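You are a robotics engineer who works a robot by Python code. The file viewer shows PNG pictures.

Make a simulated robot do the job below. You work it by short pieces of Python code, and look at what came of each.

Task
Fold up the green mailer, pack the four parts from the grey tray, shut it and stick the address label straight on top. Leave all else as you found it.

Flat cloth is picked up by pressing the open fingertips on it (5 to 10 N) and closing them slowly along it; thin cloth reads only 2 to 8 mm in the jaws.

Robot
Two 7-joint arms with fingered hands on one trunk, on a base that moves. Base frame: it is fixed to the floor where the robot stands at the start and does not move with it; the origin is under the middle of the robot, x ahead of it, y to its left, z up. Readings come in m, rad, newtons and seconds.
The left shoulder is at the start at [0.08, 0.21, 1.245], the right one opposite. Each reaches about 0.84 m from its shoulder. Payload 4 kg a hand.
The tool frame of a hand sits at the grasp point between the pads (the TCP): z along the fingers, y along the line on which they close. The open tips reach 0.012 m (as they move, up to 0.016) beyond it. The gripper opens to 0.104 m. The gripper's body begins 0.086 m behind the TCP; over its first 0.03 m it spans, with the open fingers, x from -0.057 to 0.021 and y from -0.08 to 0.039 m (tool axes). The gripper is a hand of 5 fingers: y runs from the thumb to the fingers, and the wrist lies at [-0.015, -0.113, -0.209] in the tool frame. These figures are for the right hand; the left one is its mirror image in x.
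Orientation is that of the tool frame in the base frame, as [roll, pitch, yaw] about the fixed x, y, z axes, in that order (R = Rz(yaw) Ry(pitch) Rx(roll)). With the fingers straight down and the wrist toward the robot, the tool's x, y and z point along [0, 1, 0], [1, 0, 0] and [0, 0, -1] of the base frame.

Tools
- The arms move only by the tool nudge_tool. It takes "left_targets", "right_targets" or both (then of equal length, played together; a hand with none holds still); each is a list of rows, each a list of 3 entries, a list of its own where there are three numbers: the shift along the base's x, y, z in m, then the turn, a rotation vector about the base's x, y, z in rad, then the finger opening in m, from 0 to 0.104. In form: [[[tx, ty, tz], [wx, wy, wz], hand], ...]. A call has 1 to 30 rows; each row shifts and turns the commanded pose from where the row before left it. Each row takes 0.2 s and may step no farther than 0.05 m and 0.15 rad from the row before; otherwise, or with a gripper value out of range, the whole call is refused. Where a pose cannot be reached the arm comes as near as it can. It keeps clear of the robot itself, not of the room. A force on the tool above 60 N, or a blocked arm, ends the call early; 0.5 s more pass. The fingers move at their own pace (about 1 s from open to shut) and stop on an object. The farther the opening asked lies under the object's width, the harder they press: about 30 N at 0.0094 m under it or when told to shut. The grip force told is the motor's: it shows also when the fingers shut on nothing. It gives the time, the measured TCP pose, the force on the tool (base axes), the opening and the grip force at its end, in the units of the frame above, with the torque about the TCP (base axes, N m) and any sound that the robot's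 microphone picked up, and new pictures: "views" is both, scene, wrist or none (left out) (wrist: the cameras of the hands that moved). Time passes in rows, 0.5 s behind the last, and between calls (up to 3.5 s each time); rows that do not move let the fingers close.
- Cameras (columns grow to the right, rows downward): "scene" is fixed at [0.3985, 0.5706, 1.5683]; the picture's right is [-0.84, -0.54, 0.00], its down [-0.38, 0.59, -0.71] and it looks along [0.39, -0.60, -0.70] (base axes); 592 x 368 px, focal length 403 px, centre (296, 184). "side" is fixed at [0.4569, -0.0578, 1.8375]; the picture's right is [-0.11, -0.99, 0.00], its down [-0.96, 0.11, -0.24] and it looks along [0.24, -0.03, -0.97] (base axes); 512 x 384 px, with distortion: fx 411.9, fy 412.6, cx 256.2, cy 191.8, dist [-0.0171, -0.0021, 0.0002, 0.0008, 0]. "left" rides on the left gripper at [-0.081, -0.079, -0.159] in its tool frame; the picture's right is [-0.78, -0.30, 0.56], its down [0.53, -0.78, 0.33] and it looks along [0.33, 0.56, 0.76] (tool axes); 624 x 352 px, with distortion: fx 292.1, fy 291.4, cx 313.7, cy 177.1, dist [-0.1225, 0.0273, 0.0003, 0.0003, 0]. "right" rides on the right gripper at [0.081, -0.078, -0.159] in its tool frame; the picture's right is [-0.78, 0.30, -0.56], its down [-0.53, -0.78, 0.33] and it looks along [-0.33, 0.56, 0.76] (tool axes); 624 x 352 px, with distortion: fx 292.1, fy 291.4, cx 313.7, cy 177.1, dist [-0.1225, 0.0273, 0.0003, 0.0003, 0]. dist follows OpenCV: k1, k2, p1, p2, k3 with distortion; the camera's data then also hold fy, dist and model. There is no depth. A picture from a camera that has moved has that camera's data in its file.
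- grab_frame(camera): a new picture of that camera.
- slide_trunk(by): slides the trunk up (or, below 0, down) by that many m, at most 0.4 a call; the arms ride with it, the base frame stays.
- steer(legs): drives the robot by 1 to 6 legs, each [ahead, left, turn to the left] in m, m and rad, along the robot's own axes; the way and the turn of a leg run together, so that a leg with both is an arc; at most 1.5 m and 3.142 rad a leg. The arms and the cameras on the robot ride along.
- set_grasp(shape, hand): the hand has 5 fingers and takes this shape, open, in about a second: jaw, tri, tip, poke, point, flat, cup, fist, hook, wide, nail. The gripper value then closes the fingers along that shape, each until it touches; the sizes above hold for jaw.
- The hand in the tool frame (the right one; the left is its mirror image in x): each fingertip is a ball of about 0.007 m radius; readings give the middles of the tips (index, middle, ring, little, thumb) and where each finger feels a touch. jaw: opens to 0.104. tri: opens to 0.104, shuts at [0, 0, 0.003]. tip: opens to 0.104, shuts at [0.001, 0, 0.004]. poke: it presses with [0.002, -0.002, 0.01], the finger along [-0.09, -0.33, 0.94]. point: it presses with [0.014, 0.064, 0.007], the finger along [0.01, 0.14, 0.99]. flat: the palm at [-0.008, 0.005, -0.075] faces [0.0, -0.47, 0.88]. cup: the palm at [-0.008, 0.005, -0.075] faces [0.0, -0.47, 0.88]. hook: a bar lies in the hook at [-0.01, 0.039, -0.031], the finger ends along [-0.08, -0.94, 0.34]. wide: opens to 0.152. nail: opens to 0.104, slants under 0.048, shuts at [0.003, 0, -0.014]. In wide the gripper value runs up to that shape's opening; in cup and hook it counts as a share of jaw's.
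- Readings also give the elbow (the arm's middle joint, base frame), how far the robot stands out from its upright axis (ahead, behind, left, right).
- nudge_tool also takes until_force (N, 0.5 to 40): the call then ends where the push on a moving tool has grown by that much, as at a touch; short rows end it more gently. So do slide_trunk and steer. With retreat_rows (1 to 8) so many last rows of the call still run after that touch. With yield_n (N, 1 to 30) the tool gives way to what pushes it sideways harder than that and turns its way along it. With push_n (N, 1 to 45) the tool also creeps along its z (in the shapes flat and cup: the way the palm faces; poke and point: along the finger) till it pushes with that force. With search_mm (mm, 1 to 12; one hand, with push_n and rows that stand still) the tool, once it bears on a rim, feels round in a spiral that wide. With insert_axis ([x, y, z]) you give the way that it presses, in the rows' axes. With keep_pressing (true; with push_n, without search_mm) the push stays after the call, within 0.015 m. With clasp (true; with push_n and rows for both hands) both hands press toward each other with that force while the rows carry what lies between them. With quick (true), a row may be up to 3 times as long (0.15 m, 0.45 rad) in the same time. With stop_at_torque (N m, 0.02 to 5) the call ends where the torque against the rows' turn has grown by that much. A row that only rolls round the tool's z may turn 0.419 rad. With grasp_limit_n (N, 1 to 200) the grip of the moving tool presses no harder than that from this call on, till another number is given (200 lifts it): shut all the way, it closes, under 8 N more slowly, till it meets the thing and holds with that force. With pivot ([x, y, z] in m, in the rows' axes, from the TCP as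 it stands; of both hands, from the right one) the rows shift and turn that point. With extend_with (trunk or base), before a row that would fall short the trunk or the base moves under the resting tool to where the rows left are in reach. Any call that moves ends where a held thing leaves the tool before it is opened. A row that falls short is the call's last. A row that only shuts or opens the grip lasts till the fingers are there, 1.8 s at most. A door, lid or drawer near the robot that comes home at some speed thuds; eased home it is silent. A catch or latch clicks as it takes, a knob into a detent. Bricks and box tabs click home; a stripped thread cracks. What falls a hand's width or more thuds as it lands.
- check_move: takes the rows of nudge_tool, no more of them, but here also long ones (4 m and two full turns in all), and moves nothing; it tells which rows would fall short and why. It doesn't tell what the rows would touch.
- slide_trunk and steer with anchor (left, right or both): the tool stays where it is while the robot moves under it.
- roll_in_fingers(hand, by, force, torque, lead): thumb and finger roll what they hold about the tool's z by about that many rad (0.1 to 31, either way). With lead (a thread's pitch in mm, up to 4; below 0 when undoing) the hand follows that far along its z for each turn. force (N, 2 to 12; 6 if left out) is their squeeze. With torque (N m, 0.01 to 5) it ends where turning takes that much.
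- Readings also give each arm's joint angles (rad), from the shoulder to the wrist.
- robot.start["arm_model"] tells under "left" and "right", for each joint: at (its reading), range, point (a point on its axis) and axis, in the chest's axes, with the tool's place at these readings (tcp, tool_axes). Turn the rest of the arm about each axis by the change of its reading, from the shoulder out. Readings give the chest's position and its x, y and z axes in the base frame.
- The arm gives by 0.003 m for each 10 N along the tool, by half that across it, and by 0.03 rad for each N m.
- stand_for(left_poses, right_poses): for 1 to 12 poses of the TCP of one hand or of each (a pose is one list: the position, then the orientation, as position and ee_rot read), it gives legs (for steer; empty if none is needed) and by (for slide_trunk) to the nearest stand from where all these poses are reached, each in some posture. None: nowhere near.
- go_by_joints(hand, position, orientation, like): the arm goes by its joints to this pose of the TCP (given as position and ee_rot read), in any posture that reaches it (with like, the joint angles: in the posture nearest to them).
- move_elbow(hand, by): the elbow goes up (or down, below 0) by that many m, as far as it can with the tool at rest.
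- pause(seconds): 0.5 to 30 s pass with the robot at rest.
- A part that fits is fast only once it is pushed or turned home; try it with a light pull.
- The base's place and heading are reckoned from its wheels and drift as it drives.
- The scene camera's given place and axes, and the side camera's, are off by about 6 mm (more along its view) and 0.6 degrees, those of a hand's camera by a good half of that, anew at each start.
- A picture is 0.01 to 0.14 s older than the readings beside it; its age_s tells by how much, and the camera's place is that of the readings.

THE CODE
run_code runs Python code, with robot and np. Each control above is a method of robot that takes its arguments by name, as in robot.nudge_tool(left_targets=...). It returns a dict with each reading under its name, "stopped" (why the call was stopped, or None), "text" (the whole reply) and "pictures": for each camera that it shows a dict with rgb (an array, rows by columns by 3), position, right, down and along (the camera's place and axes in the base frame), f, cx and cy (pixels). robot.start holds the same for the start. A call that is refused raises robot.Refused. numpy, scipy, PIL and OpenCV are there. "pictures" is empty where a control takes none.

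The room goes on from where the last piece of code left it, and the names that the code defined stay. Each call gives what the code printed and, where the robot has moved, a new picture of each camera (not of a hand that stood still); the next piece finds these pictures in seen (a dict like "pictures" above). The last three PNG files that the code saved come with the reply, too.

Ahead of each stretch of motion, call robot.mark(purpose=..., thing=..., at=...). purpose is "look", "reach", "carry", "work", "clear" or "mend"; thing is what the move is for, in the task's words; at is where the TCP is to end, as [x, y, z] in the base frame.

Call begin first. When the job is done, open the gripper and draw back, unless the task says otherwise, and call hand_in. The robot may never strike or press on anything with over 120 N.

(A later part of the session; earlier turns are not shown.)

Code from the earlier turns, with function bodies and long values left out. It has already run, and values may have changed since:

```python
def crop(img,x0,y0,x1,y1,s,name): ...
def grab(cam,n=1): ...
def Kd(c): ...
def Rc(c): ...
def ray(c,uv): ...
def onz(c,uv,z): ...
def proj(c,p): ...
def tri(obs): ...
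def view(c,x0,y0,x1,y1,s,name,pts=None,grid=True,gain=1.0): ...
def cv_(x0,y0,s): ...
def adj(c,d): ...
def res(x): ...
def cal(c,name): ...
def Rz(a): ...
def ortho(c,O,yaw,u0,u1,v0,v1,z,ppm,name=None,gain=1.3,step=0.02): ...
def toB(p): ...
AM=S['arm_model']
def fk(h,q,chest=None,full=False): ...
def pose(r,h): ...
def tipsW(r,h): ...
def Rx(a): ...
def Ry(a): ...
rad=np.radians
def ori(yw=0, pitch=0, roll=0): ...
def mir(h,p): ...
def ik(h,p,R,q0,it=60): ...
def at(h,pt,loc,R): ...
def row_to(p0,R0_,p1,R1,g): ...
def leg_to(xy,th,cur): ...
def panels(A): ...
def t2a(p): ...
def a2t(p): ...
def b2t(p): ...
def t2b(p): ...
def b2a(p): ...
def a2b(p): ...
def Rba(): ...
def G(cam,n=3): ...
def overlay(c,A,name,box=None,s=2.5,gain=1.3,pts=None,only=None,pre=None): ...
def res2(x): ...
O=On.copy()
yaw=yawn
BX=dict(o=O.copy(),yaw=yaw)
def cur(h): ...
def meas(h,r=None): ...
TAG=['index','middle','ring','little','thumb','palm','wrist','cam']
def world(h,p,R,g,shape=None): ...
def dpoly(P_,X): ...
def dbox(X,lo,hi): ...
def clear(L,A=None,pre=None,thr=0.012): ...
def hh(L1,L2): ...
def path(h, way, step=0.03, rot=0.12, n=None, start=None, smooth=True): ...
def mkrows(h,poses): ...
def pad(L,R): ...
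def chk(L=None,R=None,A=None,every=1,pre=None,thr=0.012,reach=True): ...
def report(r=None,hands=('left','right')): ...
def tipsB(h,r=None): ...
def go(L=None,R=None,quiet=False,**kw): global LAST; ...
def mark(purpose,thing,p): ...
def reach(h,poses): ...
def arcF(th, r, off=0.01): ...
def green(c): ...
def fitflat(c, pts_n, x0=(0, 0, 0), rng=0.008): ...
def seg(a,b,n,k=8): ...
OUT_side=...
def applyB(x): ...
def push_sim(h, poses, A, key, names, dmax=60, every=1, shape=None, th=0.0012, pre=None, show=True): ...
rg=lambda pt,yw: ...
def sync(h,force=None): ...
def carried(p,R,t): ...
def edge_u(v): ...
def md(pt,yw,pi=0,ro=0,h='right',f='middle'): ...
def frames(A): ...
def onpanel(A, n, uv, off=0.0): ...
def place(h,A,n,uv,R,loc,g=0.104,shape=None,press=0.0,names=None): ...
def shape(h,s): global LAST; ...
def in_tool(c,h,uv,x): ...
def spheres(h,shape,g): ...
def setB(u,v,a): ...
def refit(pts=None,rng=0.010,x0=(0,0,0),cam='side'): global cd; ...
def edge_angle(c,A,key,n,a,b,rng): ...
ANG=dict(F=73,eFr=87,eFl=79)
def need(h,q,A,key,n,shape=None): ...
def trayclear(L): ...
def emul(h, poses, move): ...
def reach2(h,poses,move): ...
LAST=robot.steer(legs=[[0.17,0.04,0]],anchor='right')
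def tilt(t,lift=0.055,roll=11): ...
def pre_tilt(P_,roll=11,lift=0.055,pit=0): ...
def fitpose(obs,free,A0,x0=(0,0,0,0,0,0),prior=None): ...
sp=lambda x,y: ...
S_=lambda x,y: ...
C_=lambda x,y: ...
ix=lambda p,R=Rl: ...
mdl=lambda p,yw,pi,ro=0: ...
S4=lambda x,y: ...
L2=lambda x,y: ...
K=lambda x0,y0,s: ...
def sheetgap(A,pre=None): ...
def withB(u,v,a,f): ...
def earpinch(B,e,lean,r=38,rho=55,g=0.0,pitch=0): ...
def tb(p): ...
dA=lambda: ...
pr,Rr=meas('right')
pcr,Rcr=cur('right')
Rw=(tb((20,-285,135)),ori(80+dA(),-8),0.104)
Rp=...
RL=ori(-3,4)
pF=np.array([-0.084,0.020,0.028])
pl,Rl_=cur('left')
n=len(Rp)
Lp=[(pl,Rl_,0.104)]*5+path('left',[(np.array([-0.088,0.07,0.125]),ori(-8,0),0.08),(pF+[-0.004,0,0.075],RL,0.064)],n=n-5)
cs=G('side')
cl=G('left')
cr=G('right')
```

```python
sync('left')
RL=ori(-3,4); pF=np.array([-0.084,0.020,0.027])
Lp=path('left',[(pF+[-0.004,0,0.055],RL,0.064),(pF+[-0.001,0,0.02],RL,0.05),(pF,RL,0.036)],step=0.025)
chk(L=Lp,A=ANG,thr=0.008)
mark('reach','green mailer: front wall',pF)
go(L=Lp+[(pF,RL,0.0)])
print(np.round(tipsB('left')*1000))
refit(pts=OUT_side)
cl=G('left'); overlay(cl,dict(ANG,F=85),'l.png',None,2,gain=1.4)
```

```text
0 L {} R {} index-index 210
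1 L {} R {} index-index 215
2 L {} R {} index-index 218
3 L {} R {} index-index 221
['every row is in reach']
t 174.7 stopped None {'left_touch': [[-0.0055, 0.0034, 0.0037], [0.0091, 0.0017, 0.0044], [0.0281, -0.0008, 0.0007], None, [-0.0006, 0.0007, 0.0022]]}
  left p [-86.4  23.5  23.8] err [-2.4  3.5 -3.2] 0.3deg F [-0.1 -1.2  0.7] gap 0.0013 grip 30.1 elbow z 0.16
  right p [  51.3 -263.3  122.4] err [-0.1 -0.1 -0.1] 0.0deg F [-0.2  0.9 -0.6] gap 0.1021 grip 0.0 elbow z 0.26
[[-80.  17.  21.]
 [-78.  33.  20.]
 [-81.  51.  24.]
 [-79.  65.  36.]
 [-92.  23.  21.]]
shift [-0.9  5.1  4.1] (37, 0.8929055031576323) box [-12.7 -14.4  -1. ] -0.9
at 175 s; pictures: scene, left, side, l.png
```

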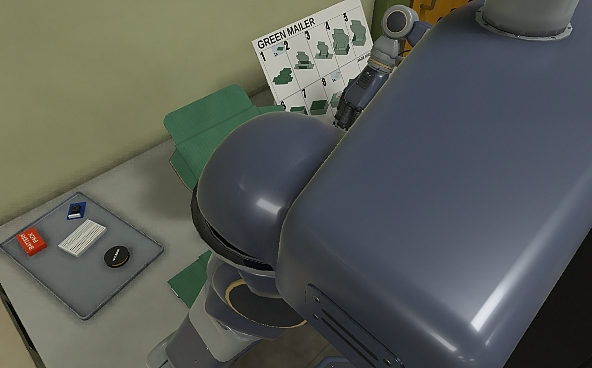

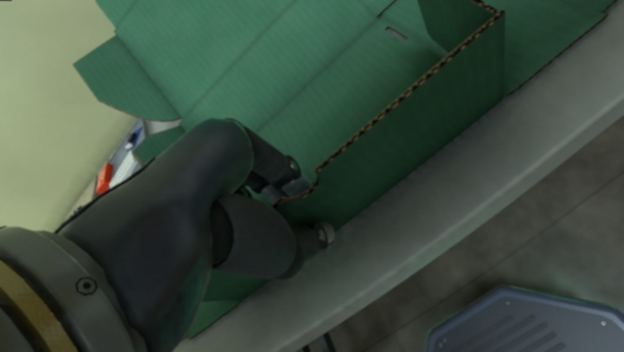

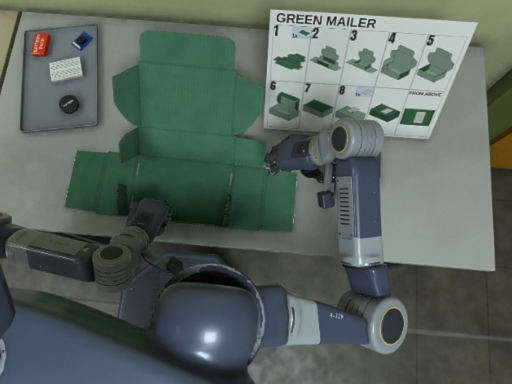

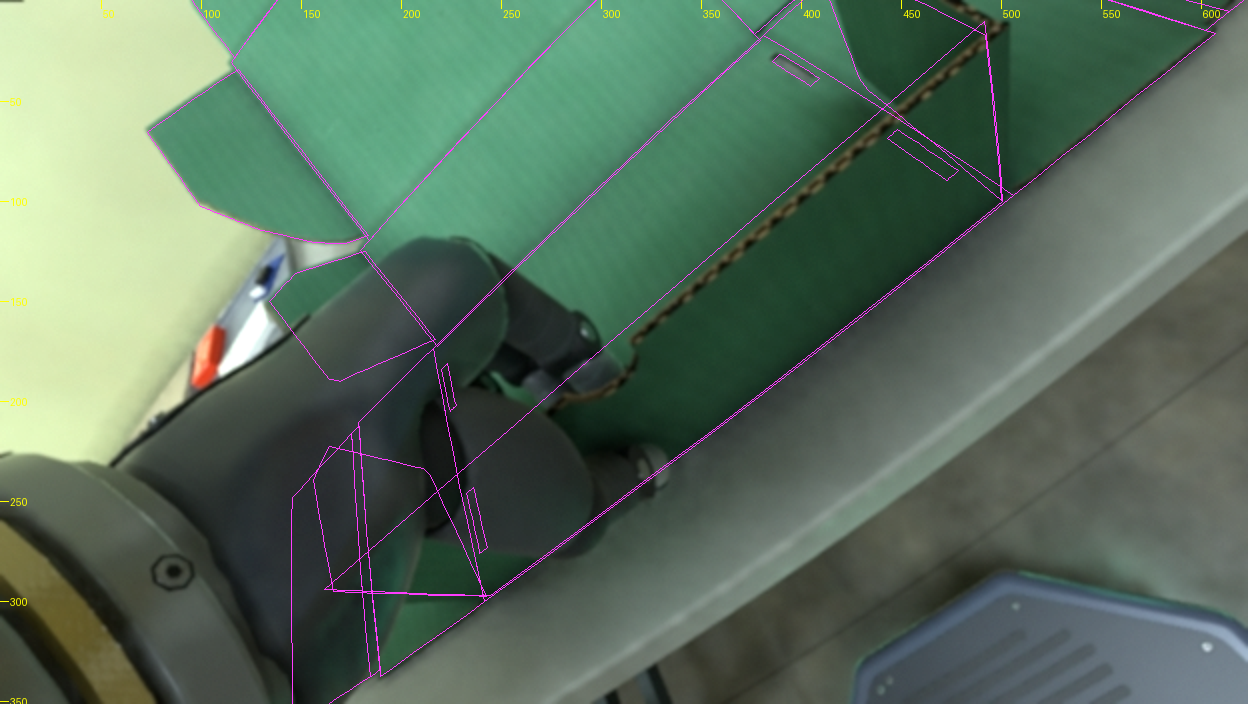

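```python
sync('left'); pl,Rl_=cur('left')
d=tb((0,62,0))-tb((-12.7,-14.4,0)); d[2]=0
Lp=path('left',[(pl+d+[0,0,0.001],Rz(rad(7))@Rl_,0.0)],step=0.014)
print(reach('left',Lp))
mark('carry','green mailer',Lp[-1][0])
go(L=Lp)
shape('right','flat')
refit(pts=OUT_side,x0=(d[0],d[1],0.02))
cs=G('side'); overlay(cs,ANG,'s.png',(20,15,340,255),3.4,gain=1.4)
cr=G('right'); overlay(cr,ANG,'r.png',None,2,gain=1.3)
report()
```

```text
['every row is in reach']
t 176.6 stopped None {'left_touch': [[-0.0065, 0.0033, 0.0025], [0.0106, 0.0015, 0.0042], [0.0281, -0.0008, -0.0004], None, [-0.0014, 0.0, 0.0023]]}
  left p [-71.   99.5  27.3] err [ 1.5 -1.5  2.5] 0.8deg F [ 1.3 -0.8 -0.2] gap 0.001 grip 30.0 elbow z 0.20
  right p [  32.9 -271.   122.5] err [0.  0.3 0. ] 0.0deg F [ 1.2 -0.4 -0.4] gap 0.1021 grip 0.0 elbow z 0.26
no fit None
t 177.5 stopped None {'left_touch': [[-0.0069, 0.0042, 0.003], [0.0101, 0.0016, 0.004], [0.027, -0.0012, 0.0004], None, [-0.0013, 0.0003, 0.0015]]}
  left p [-70.9  99.1  27.2] err [ 1.6 -1.9  2.4] 0.7deg F [ 0.7 -1.  -0.3] gap 0.0007 grip 30.2 elbow z 0.20
  right p [  32.8 -271.1  122.6] err [-0.   0.2  0.1] 0.0deg F [-0.7  0.5 -0.1] gap 0.096 grip 0.1 elbow z 0.26
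at 178 s; pictures: scene, right, left, side, s.png, r.png
```

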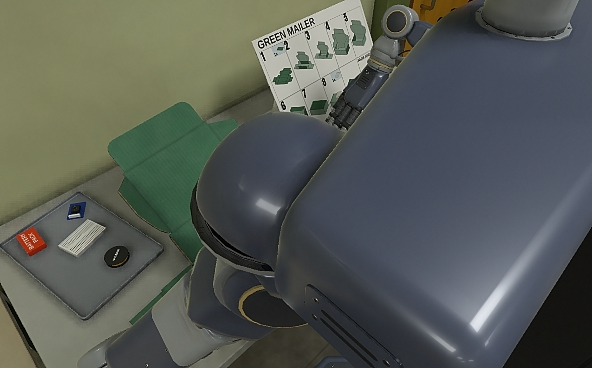

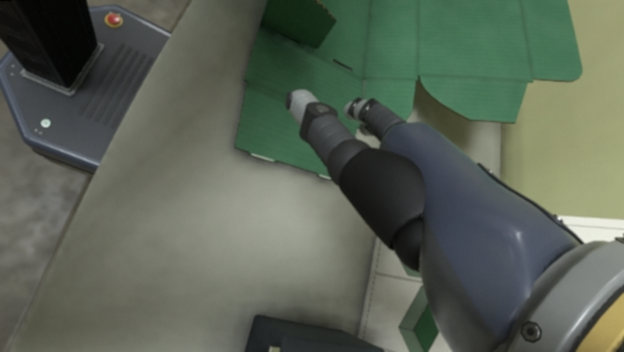

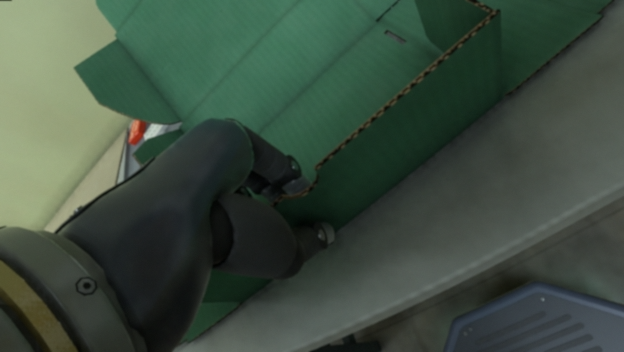

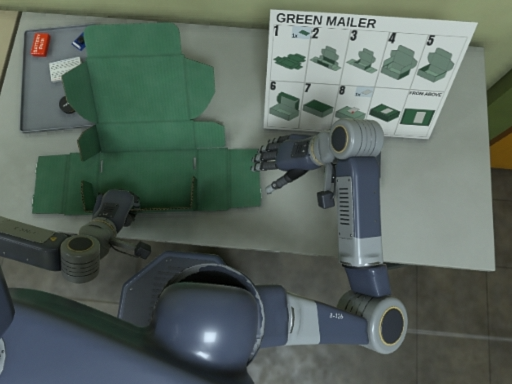

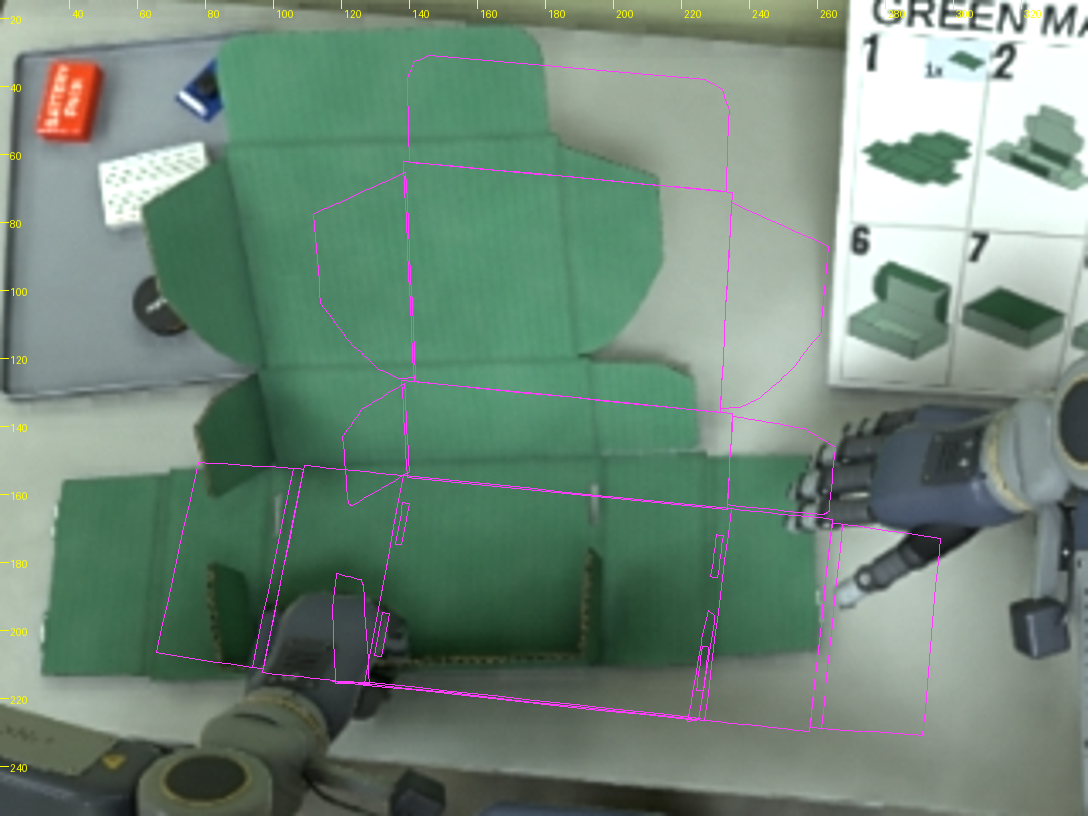

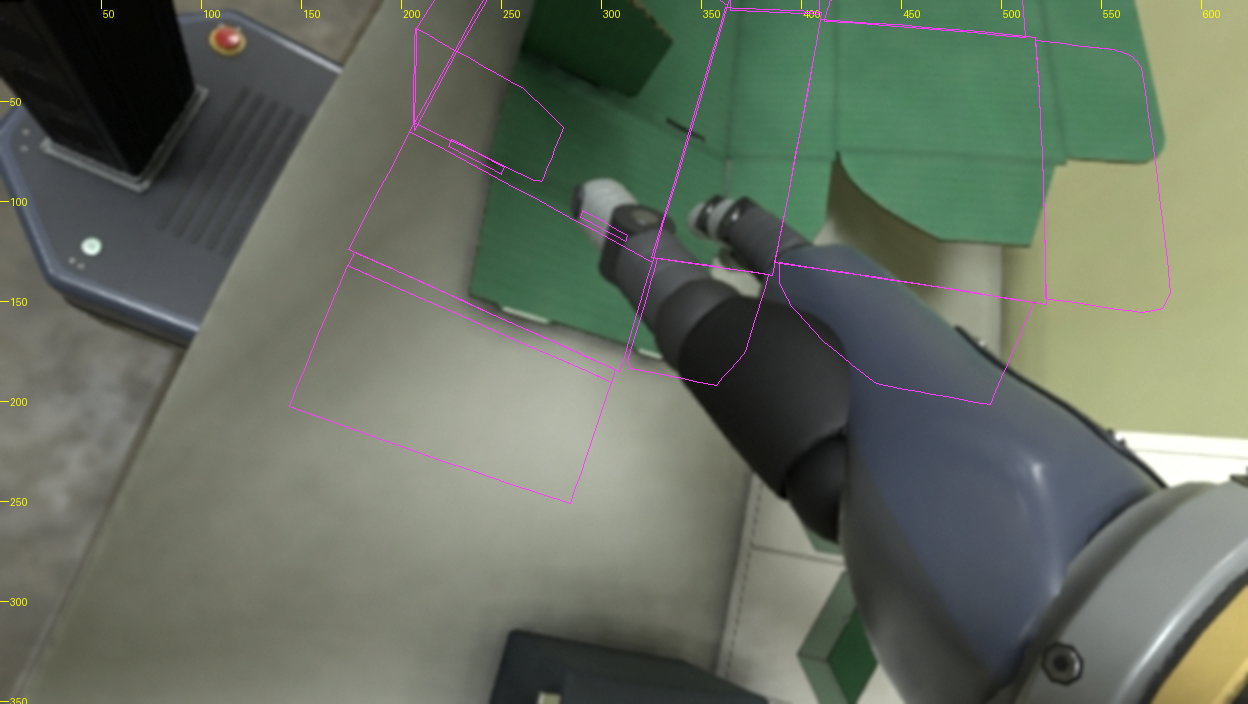

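```python
setB(3,72,6.5); refit(pts=OUT_side); refit(pts=OUT_side)
cs=G('side'); cr=G('right')
a,c_=K(20,15,3.4),K(0,0,2)
obs=[(cs,'L',(308,111),a(230,145)),(cs,'L',(308,-111),a(556,135)),(cs,'L',(154,-111),a(580,355)),(cs,'Dl',(279,178),a(142,207)),(cs,'Dr',(279,-178),a(658,178)),(cs,'eBr',(136,-195),a(694,380)),(cs,'eBl',(136,195),a(196,428)),(cs,'F',(-154,-120),a(584,655)),(cs,'eFr',(-136,-195),a(590,550)),
(cr,'L',(154,-111),c_(838,152)),(cr,'Dr',(279,-178),c_(1030,245)),(cr,'Dr',(220,-178),c_(940,240)),(cr,'L',(308,-111),c_(1066,163))]
A2,pre2,x2=fitpose(obs,['B','L','Dl','eBl','Dr','eBr','F','eFr'],dict(ANG),prior=(1,1,0.3,0.1,0.1,.3))
overlay(cs,A2,'s.png',(20,15,340,255),3.4,gain=1.4)
overlay(cr,A2,'r.png',None,2,gain=1.3)
print(np.round(tipsB('right')*1000)); print(np.round(tipsB('left')*1000))
```

```text
shift [0.6 3.2 0.6] (39, 0.7071260809421027) box [ 3.2 75.2 -1. ] 7.1
shift [-0.   0.1 -0. ] (39, 0.6875487319353685) box [ 3.2 75.3 -1. ] 7.1
pose [ 2.8 -2.1  0.1 -0.  -0.  -0.1] {'B': np.float64(42.5), 'L': np.float64(-1.8), 'Dl': np.float64(48.9), 'eBl': np.float64(71.1), 'Dr': np.float64(3.3), 'eBr': np.float64(3.9), 'F': np.float64(80.3), 'eFr': np.float64(86.2)} rms 0.83
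[[ -15. -262.  127.]
 [   9. -264.  118.]
 [  27. -278.  123.]
 [  43. -302.  141.]
 [ -58. -289.  156.]]
[[-76.  13.  25.]
 [-76.  30.  23.]
 [-75.  49.  27.]
 [-75.  62.  38.]
 [-88.  20.  25.]]
at 178 s; pictures: s.png, r.png
```

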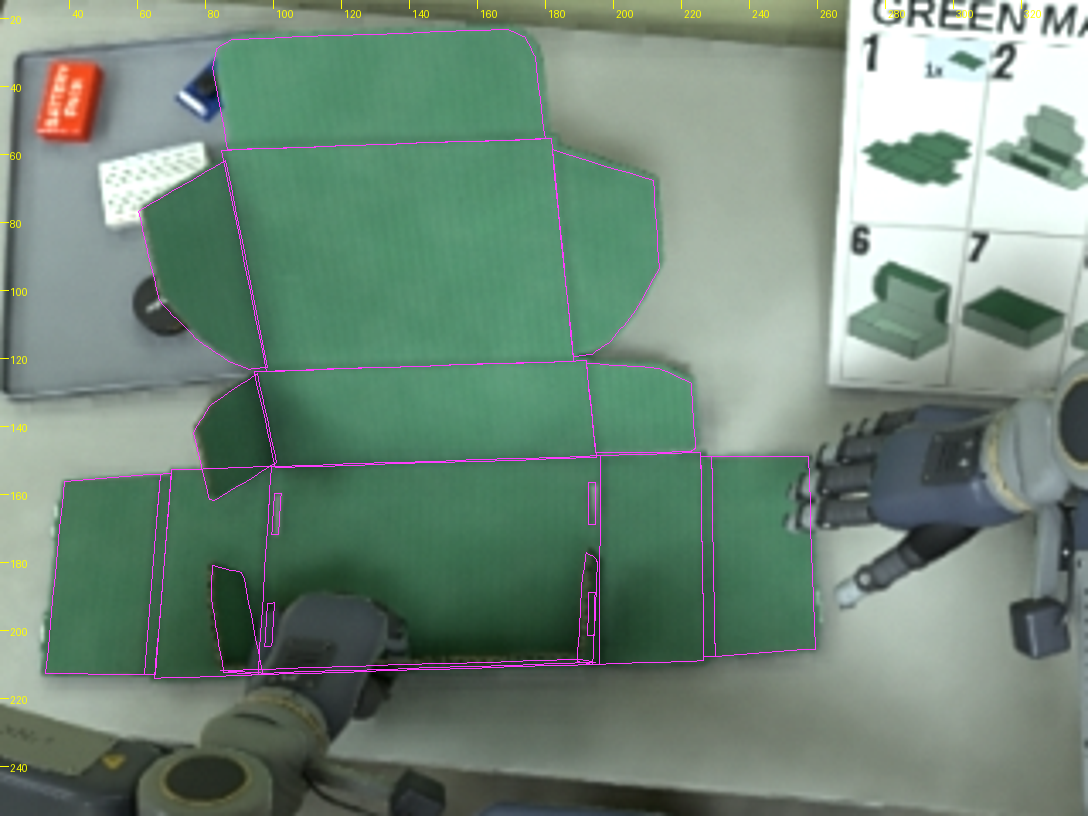

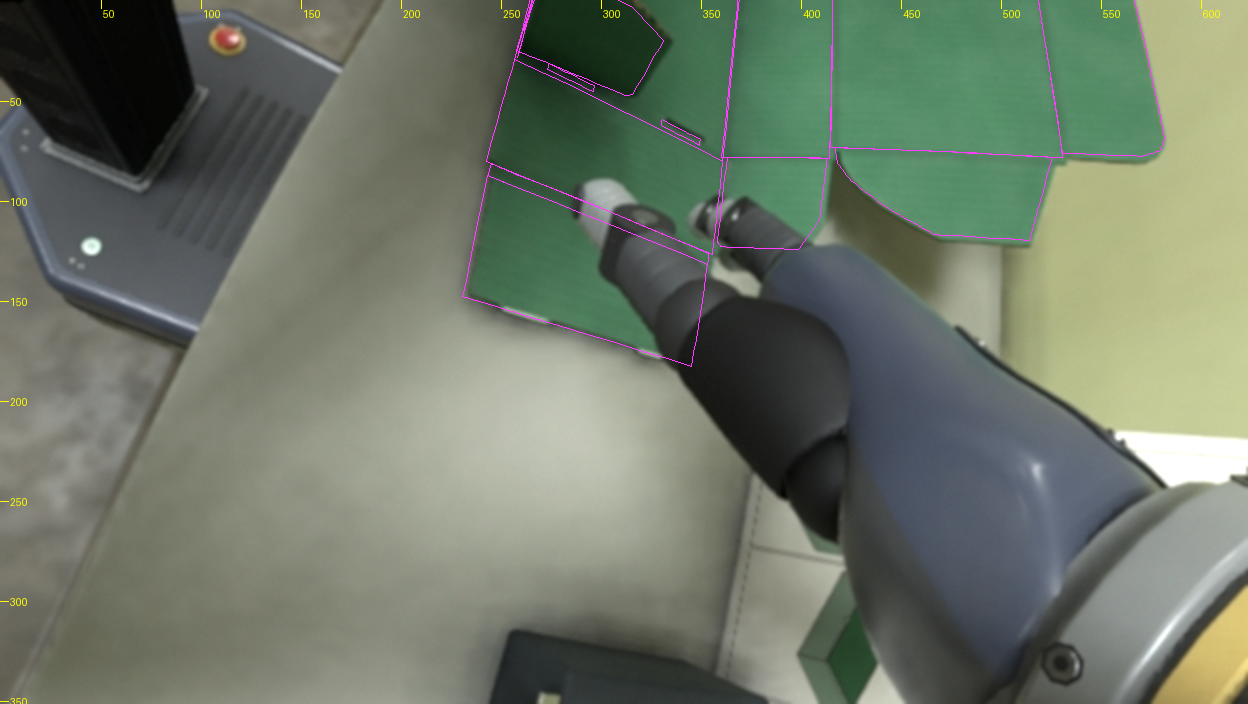

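```python
ANG.update(B=42,L=-1,Dl=48,eBl=72,Dr=2,eBr=2,F=80,eFr=86)
ixr=lambda p,yw,pi,ro=0:md(np.array(p)/1000,yw,pi,ro,h='right',f='index')
def sim2(h,poses,A,k1,k2,ratio,names,every=2,rest=None,shape=None):
    A=dict(A); r1,r2=rest or(A[k1],A[k2])
    for i,(p,R,g) in enumerate(poses):
        L=world(h,p,R,g,shape); L=L[L[:,4]<=5]; best=None
        for d1 in np.arange(-9,16,3.):
            for d2 in np.arange(-3,22,2.):
                E=ratio*(A[k1]+d1-r1)**2+(min(A[k2]+d2-r2,60)**2+120*max(A[k2]+d2-r2-60,0))
                if best and E>=best[0]: break
                PP=panels(dict(A,**{k1:A[k1]+d1,k2:A[k2]+d2}))
                d=np.min([dpoly(PP[n],L[:,:3]) for n in names],0)-L[:,3]
                if d.min()>0.0005: best=(E,d1,d2,d); break
        if best is None: print(i,'jam'); return A
        A[k1]+=best[1];A[k2]+=best[2]; d=best[3]
        if i%every==0 or i==len(poses)-1:
            j=d.argmin(); M=frames(A)[names[0]]
            print(i,A[k1],A[k2],TAG[int(L[j,4])],int(d[j]*1000),np.round((L[j,:3]-M[:3,3])@M[:3,:3]*1000),{k:v for k,v in clear(world(h,p,R,g,shape),A,None,0.006).items() if k not in names})
    return A
app=path('right',[ixr((90,-205,120),35,-30),ixr((143,-168,88),10,-42),ixr((148,-168,24),8,-44)],step=0.035,rot=0.14)
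pull=path('right',[ixr((122,-167,24),8,-44),ixr((92,-163,28),10,-42),ixr((68,-153,36),15,-40),ixr((58,-140,44),22,-38)],step=0.008,start=app[-1])
for q in app: print(np.round(q[0]*1000),clear(world('right',*q),ANG,None,0.015))
print(reach('right',app+pull))
for ratio in(1,3,30): print('ratio',ratio); sim2('right',pull,ANG,'B','eBr',ratio,['eBr','Dr','L','B'])
WL=world('left',*meas('left'),0); print([hh(WL,world('right',*q)) for q in pull[::4]])
```

```text
[ -23. -344.  127.] {}
[ -13. -327.  132.] {}
[  -4. -310.  136.] {}
[   6. -294.  141.] {}
[  15. -277.  144.] {}
[  26. -258.  145.] {}
[  37. -239.  142.] {}
[  48. -218.  139.] {}
[  57. -202.  129.] {}
[  63. -194.  105.] {'eBr': 'index 13', 'Dr': 'index 11'}
[  66. -192.   73.] {'table': 'middle 8', 'eBr': 'index 8', 'Dr': 'thumb 7'}
['right hand would fall short: row 3, 4, 5, 6, 7, 8, 9, 10, 11 (row 3: joint 1, 2 at its end (1 is at the shoulder); short by 0.009 m and 0.052 rad; another posture of the arm reaches the last pose; with extend_with the robot looks for a place from which the row']
ratio 1
0 42.0 1.0 index 0 [ 158. -168.   -2.] {}
2 57.0 9.0 index 1 [ 157. -168.   -5.] {}
4 66.0 19.0 thumb 1 [ 150. -138.   11.] {}
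6 75.0 25.0 index 1 [ 154. -166.   -9.] {}
8 87.0 25.0 index 1 [ 153. -161.   -9.] {}
10 93.0 39.0 index 1 [ 151. -155.  -10.] {}
11 93.0 60.0 index 1 [ 148. -149.  -10.] {}
ratio 3
0 42.0 1.0 index 0 [ 158. -168.   -2.] {}
2 51.0 19.0 index 0 [ 156. -170.   -6.] {}
4 57.0 33.0 index 1 [ 154. -171.   -9.] {}
6 57.0 47.0 index 0 [ 151. -180.   -8.] {}
8 54.0 61.0 index 1 [ 143. -191.  -10.] {}
10 42.0 71.0 index 1 [ 115. -197.  -10.] {}
11 42.0 80.0 index 2 [ 108. -195.  -11.] {}
ratio 30
0 42.0 1.0 index 0 [ 158. -168.   -2.] {}
2 45.0 29.0 index 0 [ 155. -172.   -7.] {}
4 42.0 49.0 index 0 [ 149. -185.   -8.] {}
6 42.0 59.0 index 1 [ 142. -196.   -9.] {}
8 42.0 65.0 index 1 [ 129. -201.  -10.] {}
10 42.0 71.0 index 1 [ 115. -197.  -10.] {}
11 42.0 80.0 index 2 [ 108. -195.  -11.] {}
['index-thumb 206', 'index-thumb 183', 'index-thumb 157']
at 178 s; pictures: scene, side
```

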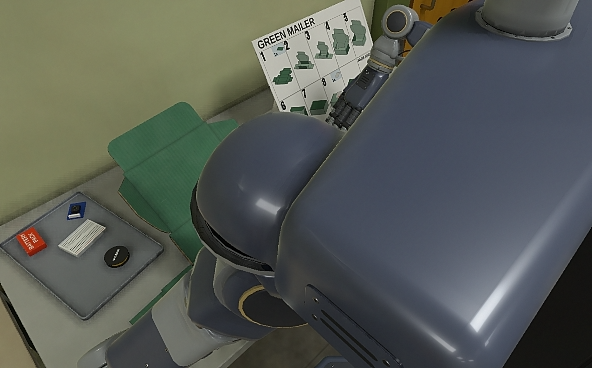

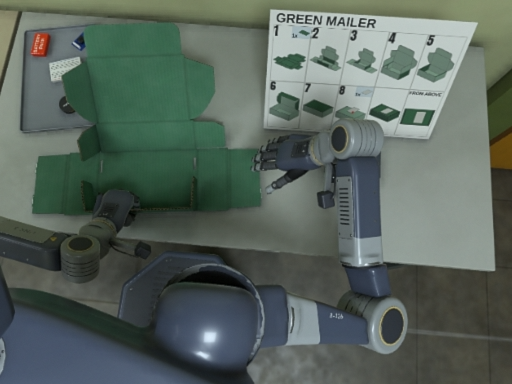

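```python
print(LAST['right_joint angles'],[ (j['range']) for j in robot.start['arm_model']['right']['joints']] if 'joints' in robot.start['arm_model']['right'] else robot.start['arm_model']['right'].keys())
for pi,yw in((-20,20),(-28,15),(-34,12)):
    app=path('right',[ixr((75,-215,90),48,-10),ixr((138,-170,76),yw+4,pi+4),ixr((150,-163,26),yw,pi)],step=0.035,rot=0.14)
    pull=path('right',[ixr((124,-158,26),yw,pi),ixr((96,-150,30),yw,pi),ixr((74,-139,38),yw+4,pi),ixr((62,-128,44),yw+10,pi)],step=0.008,start=app[-1])
    print(pi,yw,[clear(world('right',*q),ANG,None,0.012) for q in app[-4:]]); print(reach('right',app+pull))
```

```text
[-1.696, -0.97, 1.778, 1.723, 1.417, -1.67, -1.182] dict_keys(['at', 'range', 'point', 'axis', 'slides', 'tcp', 'tool_axes'])
-20 20 [{}, {}, {'eBr': 'index 9'}, {'eBr': 'index -1'}]
['right hand would fall short: row 5, 6, 7, 8 (row 5: joint 1 at its end (1 is at the shoulder); short by 0.024 m and 0.122 rad; another posture of the arm reaches the last pose; with extend_with the robot looks for a place from which the rows are in reach)']
-28 15 [{}, {}, {'eBr': 'index 9'}, {'eBr': 'index 3'}]
['right hand would fall short: row 5, 6, 7, 8, 9 (row 5: joint 1 at its end (1 is at the shoulder); short by 0.022 m and 0.122 rad; another posture of the arm reaches the last pose; with extend_with the robot looks for a place from which the rows are in reach)']
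-34 12 [{}, {}, {'eBr': 'index 9'}, {'table': 'middle 12', 'eBr': 'index 6'}]
['right hand would fall short: row 5, 6, 7, 8, 9, 10 (row 5: joint 1 at its end (1 is at the shoulder); short by 0.018 m and 0.122 rad; another posture of the arm reaches the last pose; with extend_with the robot looks for a place from which the rows are in reac']
at 178 s; pictures: scene, side
```

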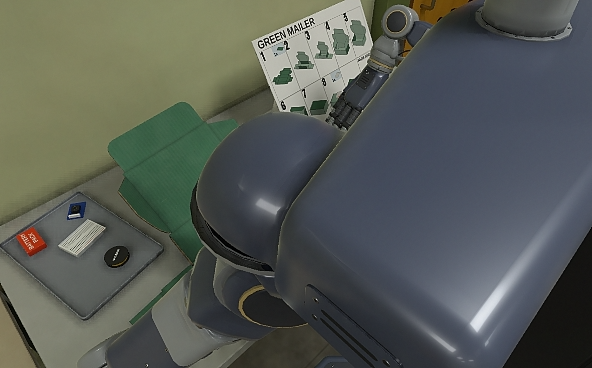

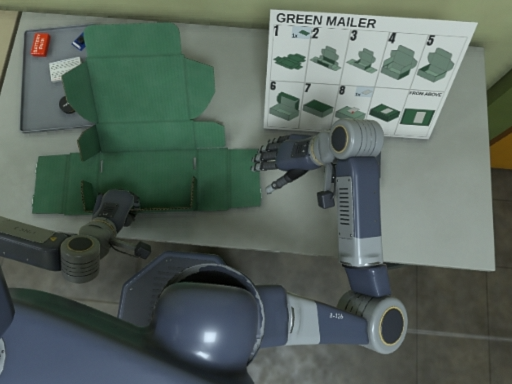

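```python
def chestT():
    return np.array(LAST['chest position']),np.array(LAST['chest axes']).T
def sols(h,q,n=60,seed=0):
    c,Rc_=chestT(); p=Rc_.T@(b2a(q[0])-c); R=Rc_.T@Rba()@q[1]; lo,hi=np.array(AM[h]['range']).T; rs=np.random.RandomState(seed); out=[]
    for i in range(n):
        s,e,pts=ik(h,p,R,lo+(hi-lo)*rs.rand(7))
        if e<1e-3: out.append((s,pts[3],np.minimum(s-lo,hi-s).min()))
    return out
c,Rc_=chestT(); t,Rt=fk('right',LAST['right_joint angles']); print(Rc_@t+c,LAST['right_position'])
np.set_printoptions(linewidth=200,suppress=True)
for nm,q in(('now',(*cur('right'),0)),('hook',ixr((150,-163,26),12,-34))):
    S=sorted(sols('right',q,120),key=lambda s:(s[0][1]>0,s[0][5]>0,s[0][0]))
    print(nm,len(S))
    for s in S[::max(1,len(S)//16)]: print(np.round(s[0],2),np.round(s[1],2),round(s[2],2))
```

```text
[ 0.6981 -0.163   0.9761] [0.7006, -0.1635, 0.9753]
now 82
[-1.8  -0.76  2.04  1.71  1.21 -1.88 -1.24] [ 0.11 -0.41 -0.22] 0.07
[-1.68 -1.15  1.61  1.71  1.57 -1.49 -1.17] [ 0.09 -0.48 -0.12] 0.0
[-1.68 -1.11  1.65  1.71 -1.6   1.53  1.98] [ 0.09 -0.48 -0.13] 0.04
[-0.32  1.27  1.63  1.71 -1.1  -1.98 -2.76] [ 0.34 -0.1  -0.09] 0.03
[ 1.06  2.04 -2.49  1.71  2.86 -0.68 -1.81] [ 0.19 -0.44  0.15] 0.0
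[ 1.23  0.65 -0.91  1.71  1.07 -2.   -1.3 ] [ 0.12 -0.38 -0.25] 0.0
[ 1.25  0.66 -0.94  1.71  1.09 -1.99 -1.29] [ 0.12 -0.38 -0.24] 0.02
[ 1.26  0.67 -0.95  1.71  1.1  -1.98 -1.28] [ 0.12 -0.38 -0.24] 0.03
[ 1.3   0.71 -1.02  1.71  1.15 -1.94 -1.26] [ 0.11 -0.4  -0.23] 0.07
[ 1.37  0.81 -1.17  1.71  1.26 -1.84 -1.22] [ 0.1  -0.42 -0.21] 0.17
[-0.32  1.24  1.61  1.71  2.07  2.    0.39] [ 0.34 -0.1  -0.1 ] 0.0
[-0.31  1.36  1.71  1.71  1.94  1.89  0.34] [ 0.35 -0.1  -0.06] 0.11
[0.08 2.04 2.49 1.71 1.22 1.12 0.33] [ 0.34 -0.22  0.15] 0.08
[ 1.01  2.07 -2.57  1.71 -0.16  0.67  1.24] [ 0.2  -0.43  0.16] 0.0
[ 1.24  0.65 -0.92  1.71 -2.06  2.    1.85] [ 0.12 -0.38 -0.25] 0.01
[ 1.31  1.76 -2.09  1.71 -0.91  0.89  1.76] [ 0.13 -0.5   0.07] 0.4
[ 1.41  1.55 -1.87  1.71 -1.19  1.1   1.9 ] [ 0.11 -0.51 -0.  ] 0.46
hook 68
[-0.91  1.1   1.56  1.45 -1.06 -1.5  -0.88] [ 0.23  0.01 -0.14] 0.51
[-0.86  1.41  1.9   1.45 -1.39 -1.2  -0.99] [ 0.26  0.03 -0.04] 0.67
[-0.76  1.62  2.16  1.45 -1.66 -0.96 -1.  ] [0.28 0.01 0.03] 0.4
[-0.65  1.75  2.36  1.45 -1.87 -0.8  -0.96] [ 0.3  -0.02  0.07] 0.2
[-0.54  1.84  2.55  1.45 -2.09 -0.67 -0.88] [ 0.32 -0.05  0.1 ] 0.02
[-0.29  0.51  0.22  1.45 -0.1  -1.9  -0.28] [ 0.2  -0.17 -0.27] 0.1
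[ 0.06  0.52 -0.27  1.45  0.15 -1.9  -0.1 ] [ 0.21 -0.22 -0.27] 0.11
[ 0.27  1.84 -2.55  1.45  2.13 -0.65  0.45] [ 0.35 -0.3   0.1 ] 0.01
[ 0.5   0.71 -1.    1.45  0.59 -1.78  0.21] [ 0.23 -0.32 -0.23] 0.22
[ 0.57  0.79 -1.15  1.45  0.71 -1.73  0.28] [ 0.24 -0.34 -0.22] 0.28
[-0.91  1.05  1.5   1.45  2.14  1.54  2.29] [ 0.22  0.01 -0.15] 0.47
[-0.76  1.61  2.15  1.45  1.49  0.97  2.14] [0.28 0.01 0.02] 0.41
[-0.57  1.82  2.5   1.45  1.1   0.7   2.24] [ 0.31 -0.05  0.09] 0.06
[-0.53  1.85  2.56  1.45  1.02  0.66  2.28] [ 0.32 -0.06  0.1 ] 0.0
[ 0.27  1.84 -2.55  1.45 -1.02  0.66 -2.69] [ 0.35 -0.3   0.1 ] 0.01
[ 0.4   1.73 -2.33  1.45 -1.29  0.81 -2.58] [ 0.34 -0.34  0.06] 0.24
[ 0.46  0.67 -0.92  1.45 -2.61  1.81 -2.97] [ 0.23 -0.3  -0.24] 0.03
at 178 s; pictures: none, as the robot has not moved
```

```python
def rch(h,P_):
    t=reach(h,P_); return t[0][:170]
for pi,yw,ro in((-30,40,0),(-25,50,0),(-20,60,0),(-15,70,0),(-30,35,-20),(-25,45,-20),(-30,35,20),(-35,55,0),(-40,70,0)):
    app=path('right',[ixr((80,-215,90),(yw+73)/2,-12,ro/2),ixr((138,-172,66),yw+2,pi+2,ro),ixr((148,-163,24),yw,pi,ro)],step=0.035,rot=0.14)
    pull=path('right',[ixr((124,-158,26),yw,pi,ro),ixr((96,-150,30),yw,pi,ro),ixr((74,-139,38),yw,pi,ro),ixr((62,-128,44),yw,pi,ro)],step=0.016,start=app[-1])
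    print(pi,yw,ro,[clear(world('right',*q),ANG,None,0.012) for q in app[-2:]],rch('right',app+pull))
```

```text
-30 40 0 [{'eBr': 'index 4'}, {'table': 'middle 10', 'eBr': 'index 4'}] right hand would fall short: row 3, 4, 5, 6, 7 (row 3: joint 1, 2 at its end (1 is at the shoulder); short by 0.018 m and 0.052 rad; another posture of the arm reaches th
-25 50 0 [{'eBr': 'index 4'}, {'table': 'middle 11', 'eBr': 'index 3'}] right hand would fall short: row 3, 4, 5, 6 (row 3: joint 1, 2 at its end (1 is at the shoulder); short by 0.033 m and 0.07 rad; another posture of the arm reaches the la
-20 60 0 [{'eBr': 'index 4'}, {'table': 'middle 12', 'eBr': 'index 5'}] right hand would fall short: row 3, 4, 5, 6, 7 (row 3: joint 1, 2 at its end (1 is at the shoulder); short by 0.028 m and 0.035 rad; another posture of the arm reaches th
-15 70 0 [{'eBr': 'index 3'}, {'eBr': 'index 7'}] right hand would fall short: row 2, 3, 4, 5, 6, 7 (row 2: joint 1, 2 at its end (1 is at the shoulder); short by 0.008 m and 0.0 rad; another posture of the arm reaches t
-30 35 -20 [{'eBr': 'index 4'}, {'eBr': 'index -1'}] right hand would fall short: row 4, 5, 6, 7 (row 4: joint 1 at its end (1 is at the shoulder); short by 0.024 m and 0.122 rad; another posture of the arm reaches the last
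-25 45 -20 [{'eBr': 'index 4'}, {'eBr': 'index -3'}] right hand would fall short: row 4, 5, 6, 7 (row 4: joint 1 at its end (1 is at the shoulder); short by 0.023 m and 0.087 rad; another posture of the arm reaches the last
-30 35 20 [{'eBr': 'index 5'}, {'table': 'middle 4', 'eBr': 'index 6'}] right hand would fall short: row 3, 4, 5, 6, 7, 8 (row 3: joint 1, 2 at its end (1 is at the shoulder); short by 0.025 m and 0.122 rad; another posture of the arm reaches
-35 55 0 [{'eBr': 'index 3'}, {'table': 'middle 10', 'eBr': 'index 7'}] right hand would fall short: row 3, 4, 5, 6, 7 (row 3: joint 1, 2 at its end (1 is at the shoulder); short by 0.032 m and 0.052 rad; another posture of the arm reaches th
-40 70 0 [{'eBr': 'index 3', 'Dr': 'ring 8'}, {'table': 'middle 9', 'eBr': 'index 9', 'Dr': 'ring 5'}] right hand would fall short: row 2, 3, 4, 5, 6, 7, 8 (row 2: joint 1, 2 at its end (1 is at the shoulder); short by 0.01 m and 0.0 rad; another posture of the arm reaches
at 178 s; pictures: scene, side
```

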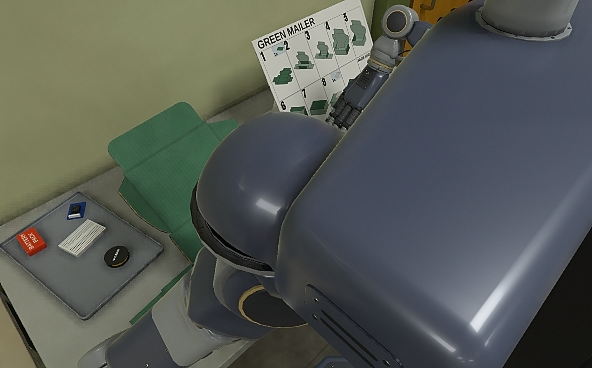

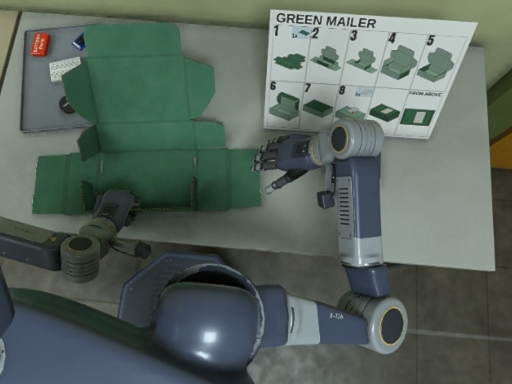

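```python
def branch(h,q,n=80):
    S=sols(h,q,n); out={}
    for s in S:
        k=('q2+' if s[0][1]>0 else 'q2-')+('q6+' if s[0][5]>0 else 'q6-')+('in' if s[1][1]*(1 if h=='right' else -1)>-0.17 else '')
        if k not in out or s[2]>out[k][0]: out[k]=(round(s[2],2),np.round(s[0],2).tolist(),np.round(s[1],2).tolist())
    return out
tests={'under':ixr((-10,-255,12),70,13),'raise':ixr((-10,-135,130),80,0),'pinch90':(np.array([0,-0.119,0.03]),ori(90,0),0),'over':(np.array([0,-0.15,0.13]),ori(90,0),0),'hook':ixr((148,-163,24),15,-32),'bend':ixr((80,-75,45),30,-35)}
for k,q in tests.items():
    print(k,rch('right',path('right',[q],step=0.04,rot=0.14)))
    for kk,v in branch('right',q).items():
        if 'q6-' in kk: print('   ',kk,v)
```

```text
under every row is in reach
    q2+q6- (np.float64(0.46), [1.41, 1.13, -2.11, 1.19, 2.35, -1.03, -1.97], [0.11, -0.49, -0.12])
    q2-q6- (np.float64(0.26), [-1.6, -0.68, 1.66, 1.19, 1.58, -1.46, -1.78], [0.06, -0.4, -0.23])
raise every row is in reach
    q2+q6- (np.float64(0.6), [1.27, 1.29, -1.81, 1.8, 1.82, -1.06, -1.13], [0.15, -0.49, -0.08])
    q2+q6-in (np.float64(0.12), [-0.46, 1.68, 2.14, 1.8, -1.37, -1.61, -2.88], [0.34, -0.06, 0.04])
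    q2-q6- (np.float64(0.02), [-1.85, -0.78, 1.74, 1.8, 1.4, -1.58, -1.11], [0.12, -0.42, -0.22])
pinch90 right hand would fall short: row 4, 5, 6, 7 (row 4: joint 1 at its end (1 is at the shoulder); short by 0.014 m and 0.017 rad; another posture of the arm reaches the last
    q2+q6- (np.float64(0.72), [0.98, 0.73, -1.59, 1.64, 1.3, -1.29, -1.11], [0.17, -0.39, -0.22])
    q2+q6-in (np.float64(0.2), [-0.97, 1.14, 1.93, 1.64, -0.72, -1.81, -2.52], [0.22, 0.03, -0.12])
over right hand would fall short: row 4, 5, 6 (row 4: joint 1, 2 at its end (1 is at the shoulder); short by 0.033 m and 0.052 rad; another posture of the arm reaches the last
code9:25: RuntimeWarning: divide by zero encountered in scalar divide
  q=np.clip(q+dq*min(1,0.3/np.abs(dq).max()),lo,hi)
    q2+q6- (np.float64(0.73), [1.0, 1.11, -1.58, 1.79, 1.64, -1.27, -0.98], [0.21, -0.45, -0.13])
    q2+q6-in (np.float64(0.23), [-0.69, 1.8, 2.17, 1.79, -1.43, -1.54, -2.77], [0.29, -0.01, 0.08])
hook right hand would fall short: row 3, 4, 5, 6, 7, 8 (row 3: joint 1 at its end (1 is at the shoulder); short by 0.011 m and 0.052 rad; another posture of the arm reaches th
    q2+q6- (np.float64(0.63), [0.69, 1.16, -1.66, 1.49, 1.13, -1.38, 0.46], [0.28, -0.4, -0.12])
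    q2+q6-in (np.float64(0.52), [-0.92, 1.07, 1.56, 1.49, -1.0, -1.49, -0.96], [0.22, 0.01, -0.14])
bend right hand would fall short: row 3, 4, 5, 6, 7 (row 3: joint 1 at its end (1 is at the shoulder); short by 0.026 m and 0.087 rad; another posture of the arm reaches the l
    q2+q6-in (np.float64(0.46), [-1.23, 1.13, 1.62, 1.66, -1.1, -1.55, -1.09], [0.15, 0.05, -0.13])
    q2+q6- (np.float64(0.54), [0.54, 1.2, -1.68, 1.66, 1.18, -1.47, 0.51], [0.31, -0.37, -0.1])
at 178 s; pictures: scene, side
```

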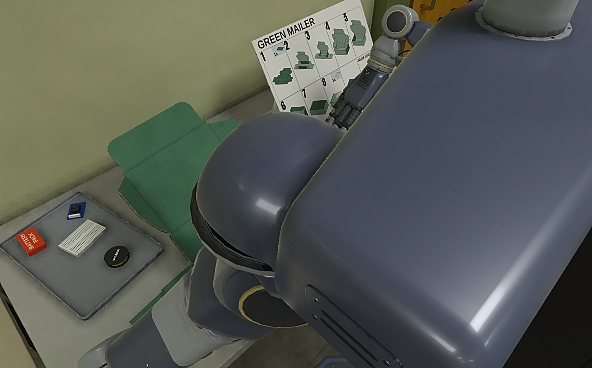

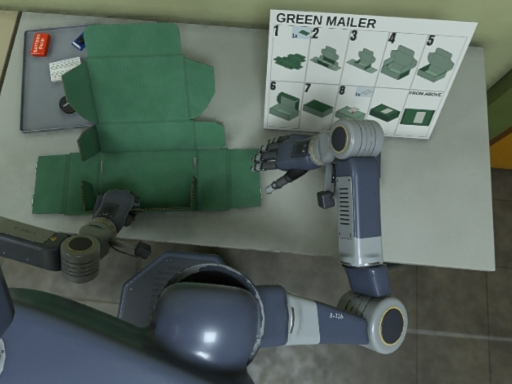

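```python
tgt=[ixr((138,-172,76),14,-28),ixr((148,-163,24),12,-32)]
res=[]
for u_,v_,z_ in((-40,-290,120),(-80,-290,110),(0,-270,120),(-40,-230,130),(0,-300,90),(-60,-330,130)):
    for yw,pi,ro in((0,0,0),(-25,0,0),(0,20,0),(-10,10,25),(-10,10,-25)):
        P_=path('right',[(np.array([u_,v_,z_])/1000,ori(yw,pi,ro))]+tgt,step=0.04,rot=0.14)
        t=rch('right',P_); res.append(t)
        print(u_,v_,z_,yw,pi,ro,len(P_),t[:110].replace('right hand would fall short',''))
```

```text
-40 -290 120 0 0 0 15 every row is in reach
-40 -290 120 -25 0 0 20 every row is in reach
-40 -290 120 0 20 0 18 every row is in reach
-40 -290 120 -10 10 25 19 every row is in reach
-40 -290 120 -10 10 -25 19 every row is in reach
-80 -290 110 0 0 0 15 every row is in reach
-80 -290 110 -25 0 0 20 every row is in reach
-80 -290 110 0 20 0 18 every row is in reach
-80 -290 110 -10 10 25 19 every row is in reach
-80 -290 110 -10 10 -25 19 every row is in reach
0 -270 120 0 0 0 15 : row 12, 13, 14, 15 (row 12: joint 1 at its end (1 is at the shoulder); short by 0
0 -270 120 -25 0 0 20 every row is in reach
0 -270 120 0 20 0 18 every row is in reach
0 -270 120 -10 10 25 19 every row is in reach
0 -270 120 -10 10 -25 19 every row is in reach
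-40 -230 130 0 0 0 15 every row is in reach
-40 -230 130 -25 0 0 20 every row is in reach
-40 -230 130 0 20 0 18 every row is in reach
-40 -230 130 -10 10 25 19 every row is in reach
-40 -230 130 -10 10 -25 19 every row is in reach
0 -300 90 0 0 0 15 : row 12, 13, 14, 15 (row 12: joint 1 at its end (1 is at the shoulder); short by 0
0 -300 90 -25 0 0 20 every row is in reach
0 -300 90 0 20 0 18 every row is in reach
0 -300 90 -10 10 25 19 every row is in reach
0 -300 90 -10 10 -25 19 every row is in reach
-60 -330 130 0 0 0 15 : row 12, 13, 14, 15 (row 12: joint 1 at its end (1 is at the shoulder); short by 0
-60 -330 130 -25 0 0 20 every row is in reach
-60 -330 130 0 20 0 18 every row is in reach
-60 -330 130 -10 10 25 19 every row is in reach
-60 -330 130 -10 10 -25 19 every row is in reach
at 178 s; pictures: scene, side
```

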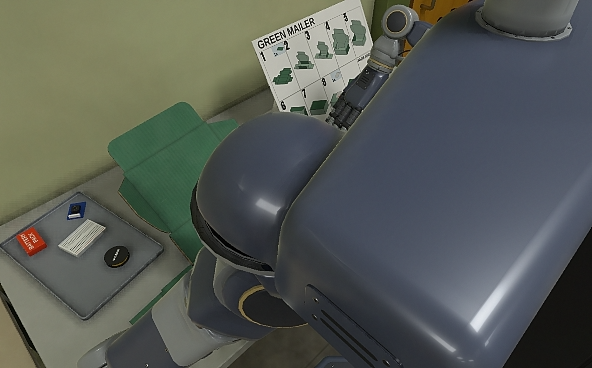

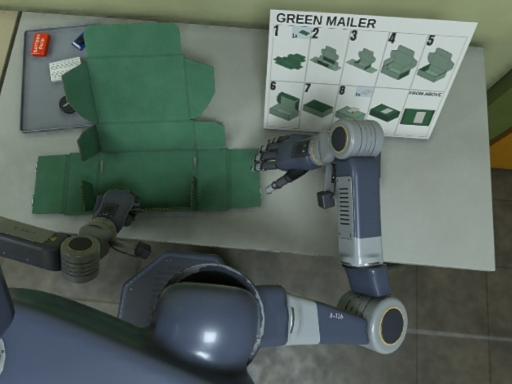

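```python
pl,Rl_=cur('left')
mark('work','green mailer: hold it down',pl)
go(L=[(pl,Rl_,0.0)]*4,push_n=14,keep_pressing=True)
refit(pts=OUT_side)
app=path('right',[(np.array([-0.045,-0.240,0.130]),ori(-3,4)),ixr((138,-172,80),12,-30)],step=0.04,rot=0.14)
chk(R=app,A=ANG,every=3,thr=0.02)
```

```text
t 178.8 stopped None {'left_mean force': [-1.0, 1.11, 11.88], 'left_touch': [[-0.0058, 0.0043, 0.0031], [0.0093, 0.0008, 0.0033], [0.0273, -0.0013, 0.0005], None, [-0.001, 0.0005, 0.0024]], 'right_mean force': [-0.12, 0.0, -0.02]}
  left p [-82.1  21.6  22.6] err [-0.3  0.2  3.6] 0.0deg F [-1.1  1.  15.4] gap 0.0013 grip 30.1 elbow z 0.20
  right p [ -32.4 -359.9  122.5] err [-0.4  0.4  0. ] 0.0deg F [ 0.6 -0.1  0.8] gap 0.0003 grip 0.0 elbow z 0.26
shift [-0.1 -0.7  0.1] (38, 0.6153675600013958) box [ 3.1 74.5 -1. ] 7.2
0 L {'table': 'thumb 9', 'base': 'middle 8', 'F': 'index -2'} R {} cam-thumb 235
3 L {'table': 'thumb 9', 'base': 'middle 8', 'F': 'index -2'} R {} cam-thumb 219
6 L {'table': 'thumb 9', 'base': 'middle 8', 'F': 'index -2'} R {} cam-cam 167
9 L {'table': 'thumb 9', 'base': 'middle 8', 'F': 'index -2'} R {} cam-cam 120
12 L {'table': 'thumb 9', 'base': 'middle 8', 'F': 'index -2'} R {} cam-cam 171
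14 L {'table': 'thumb 9', 'base': 'middle 8', 'F': 'index -2'} R {'Dr': 'index 17'} index-thumb 208
['every row is in reach']
at 179 s; pictures: scene, right, left, side
```

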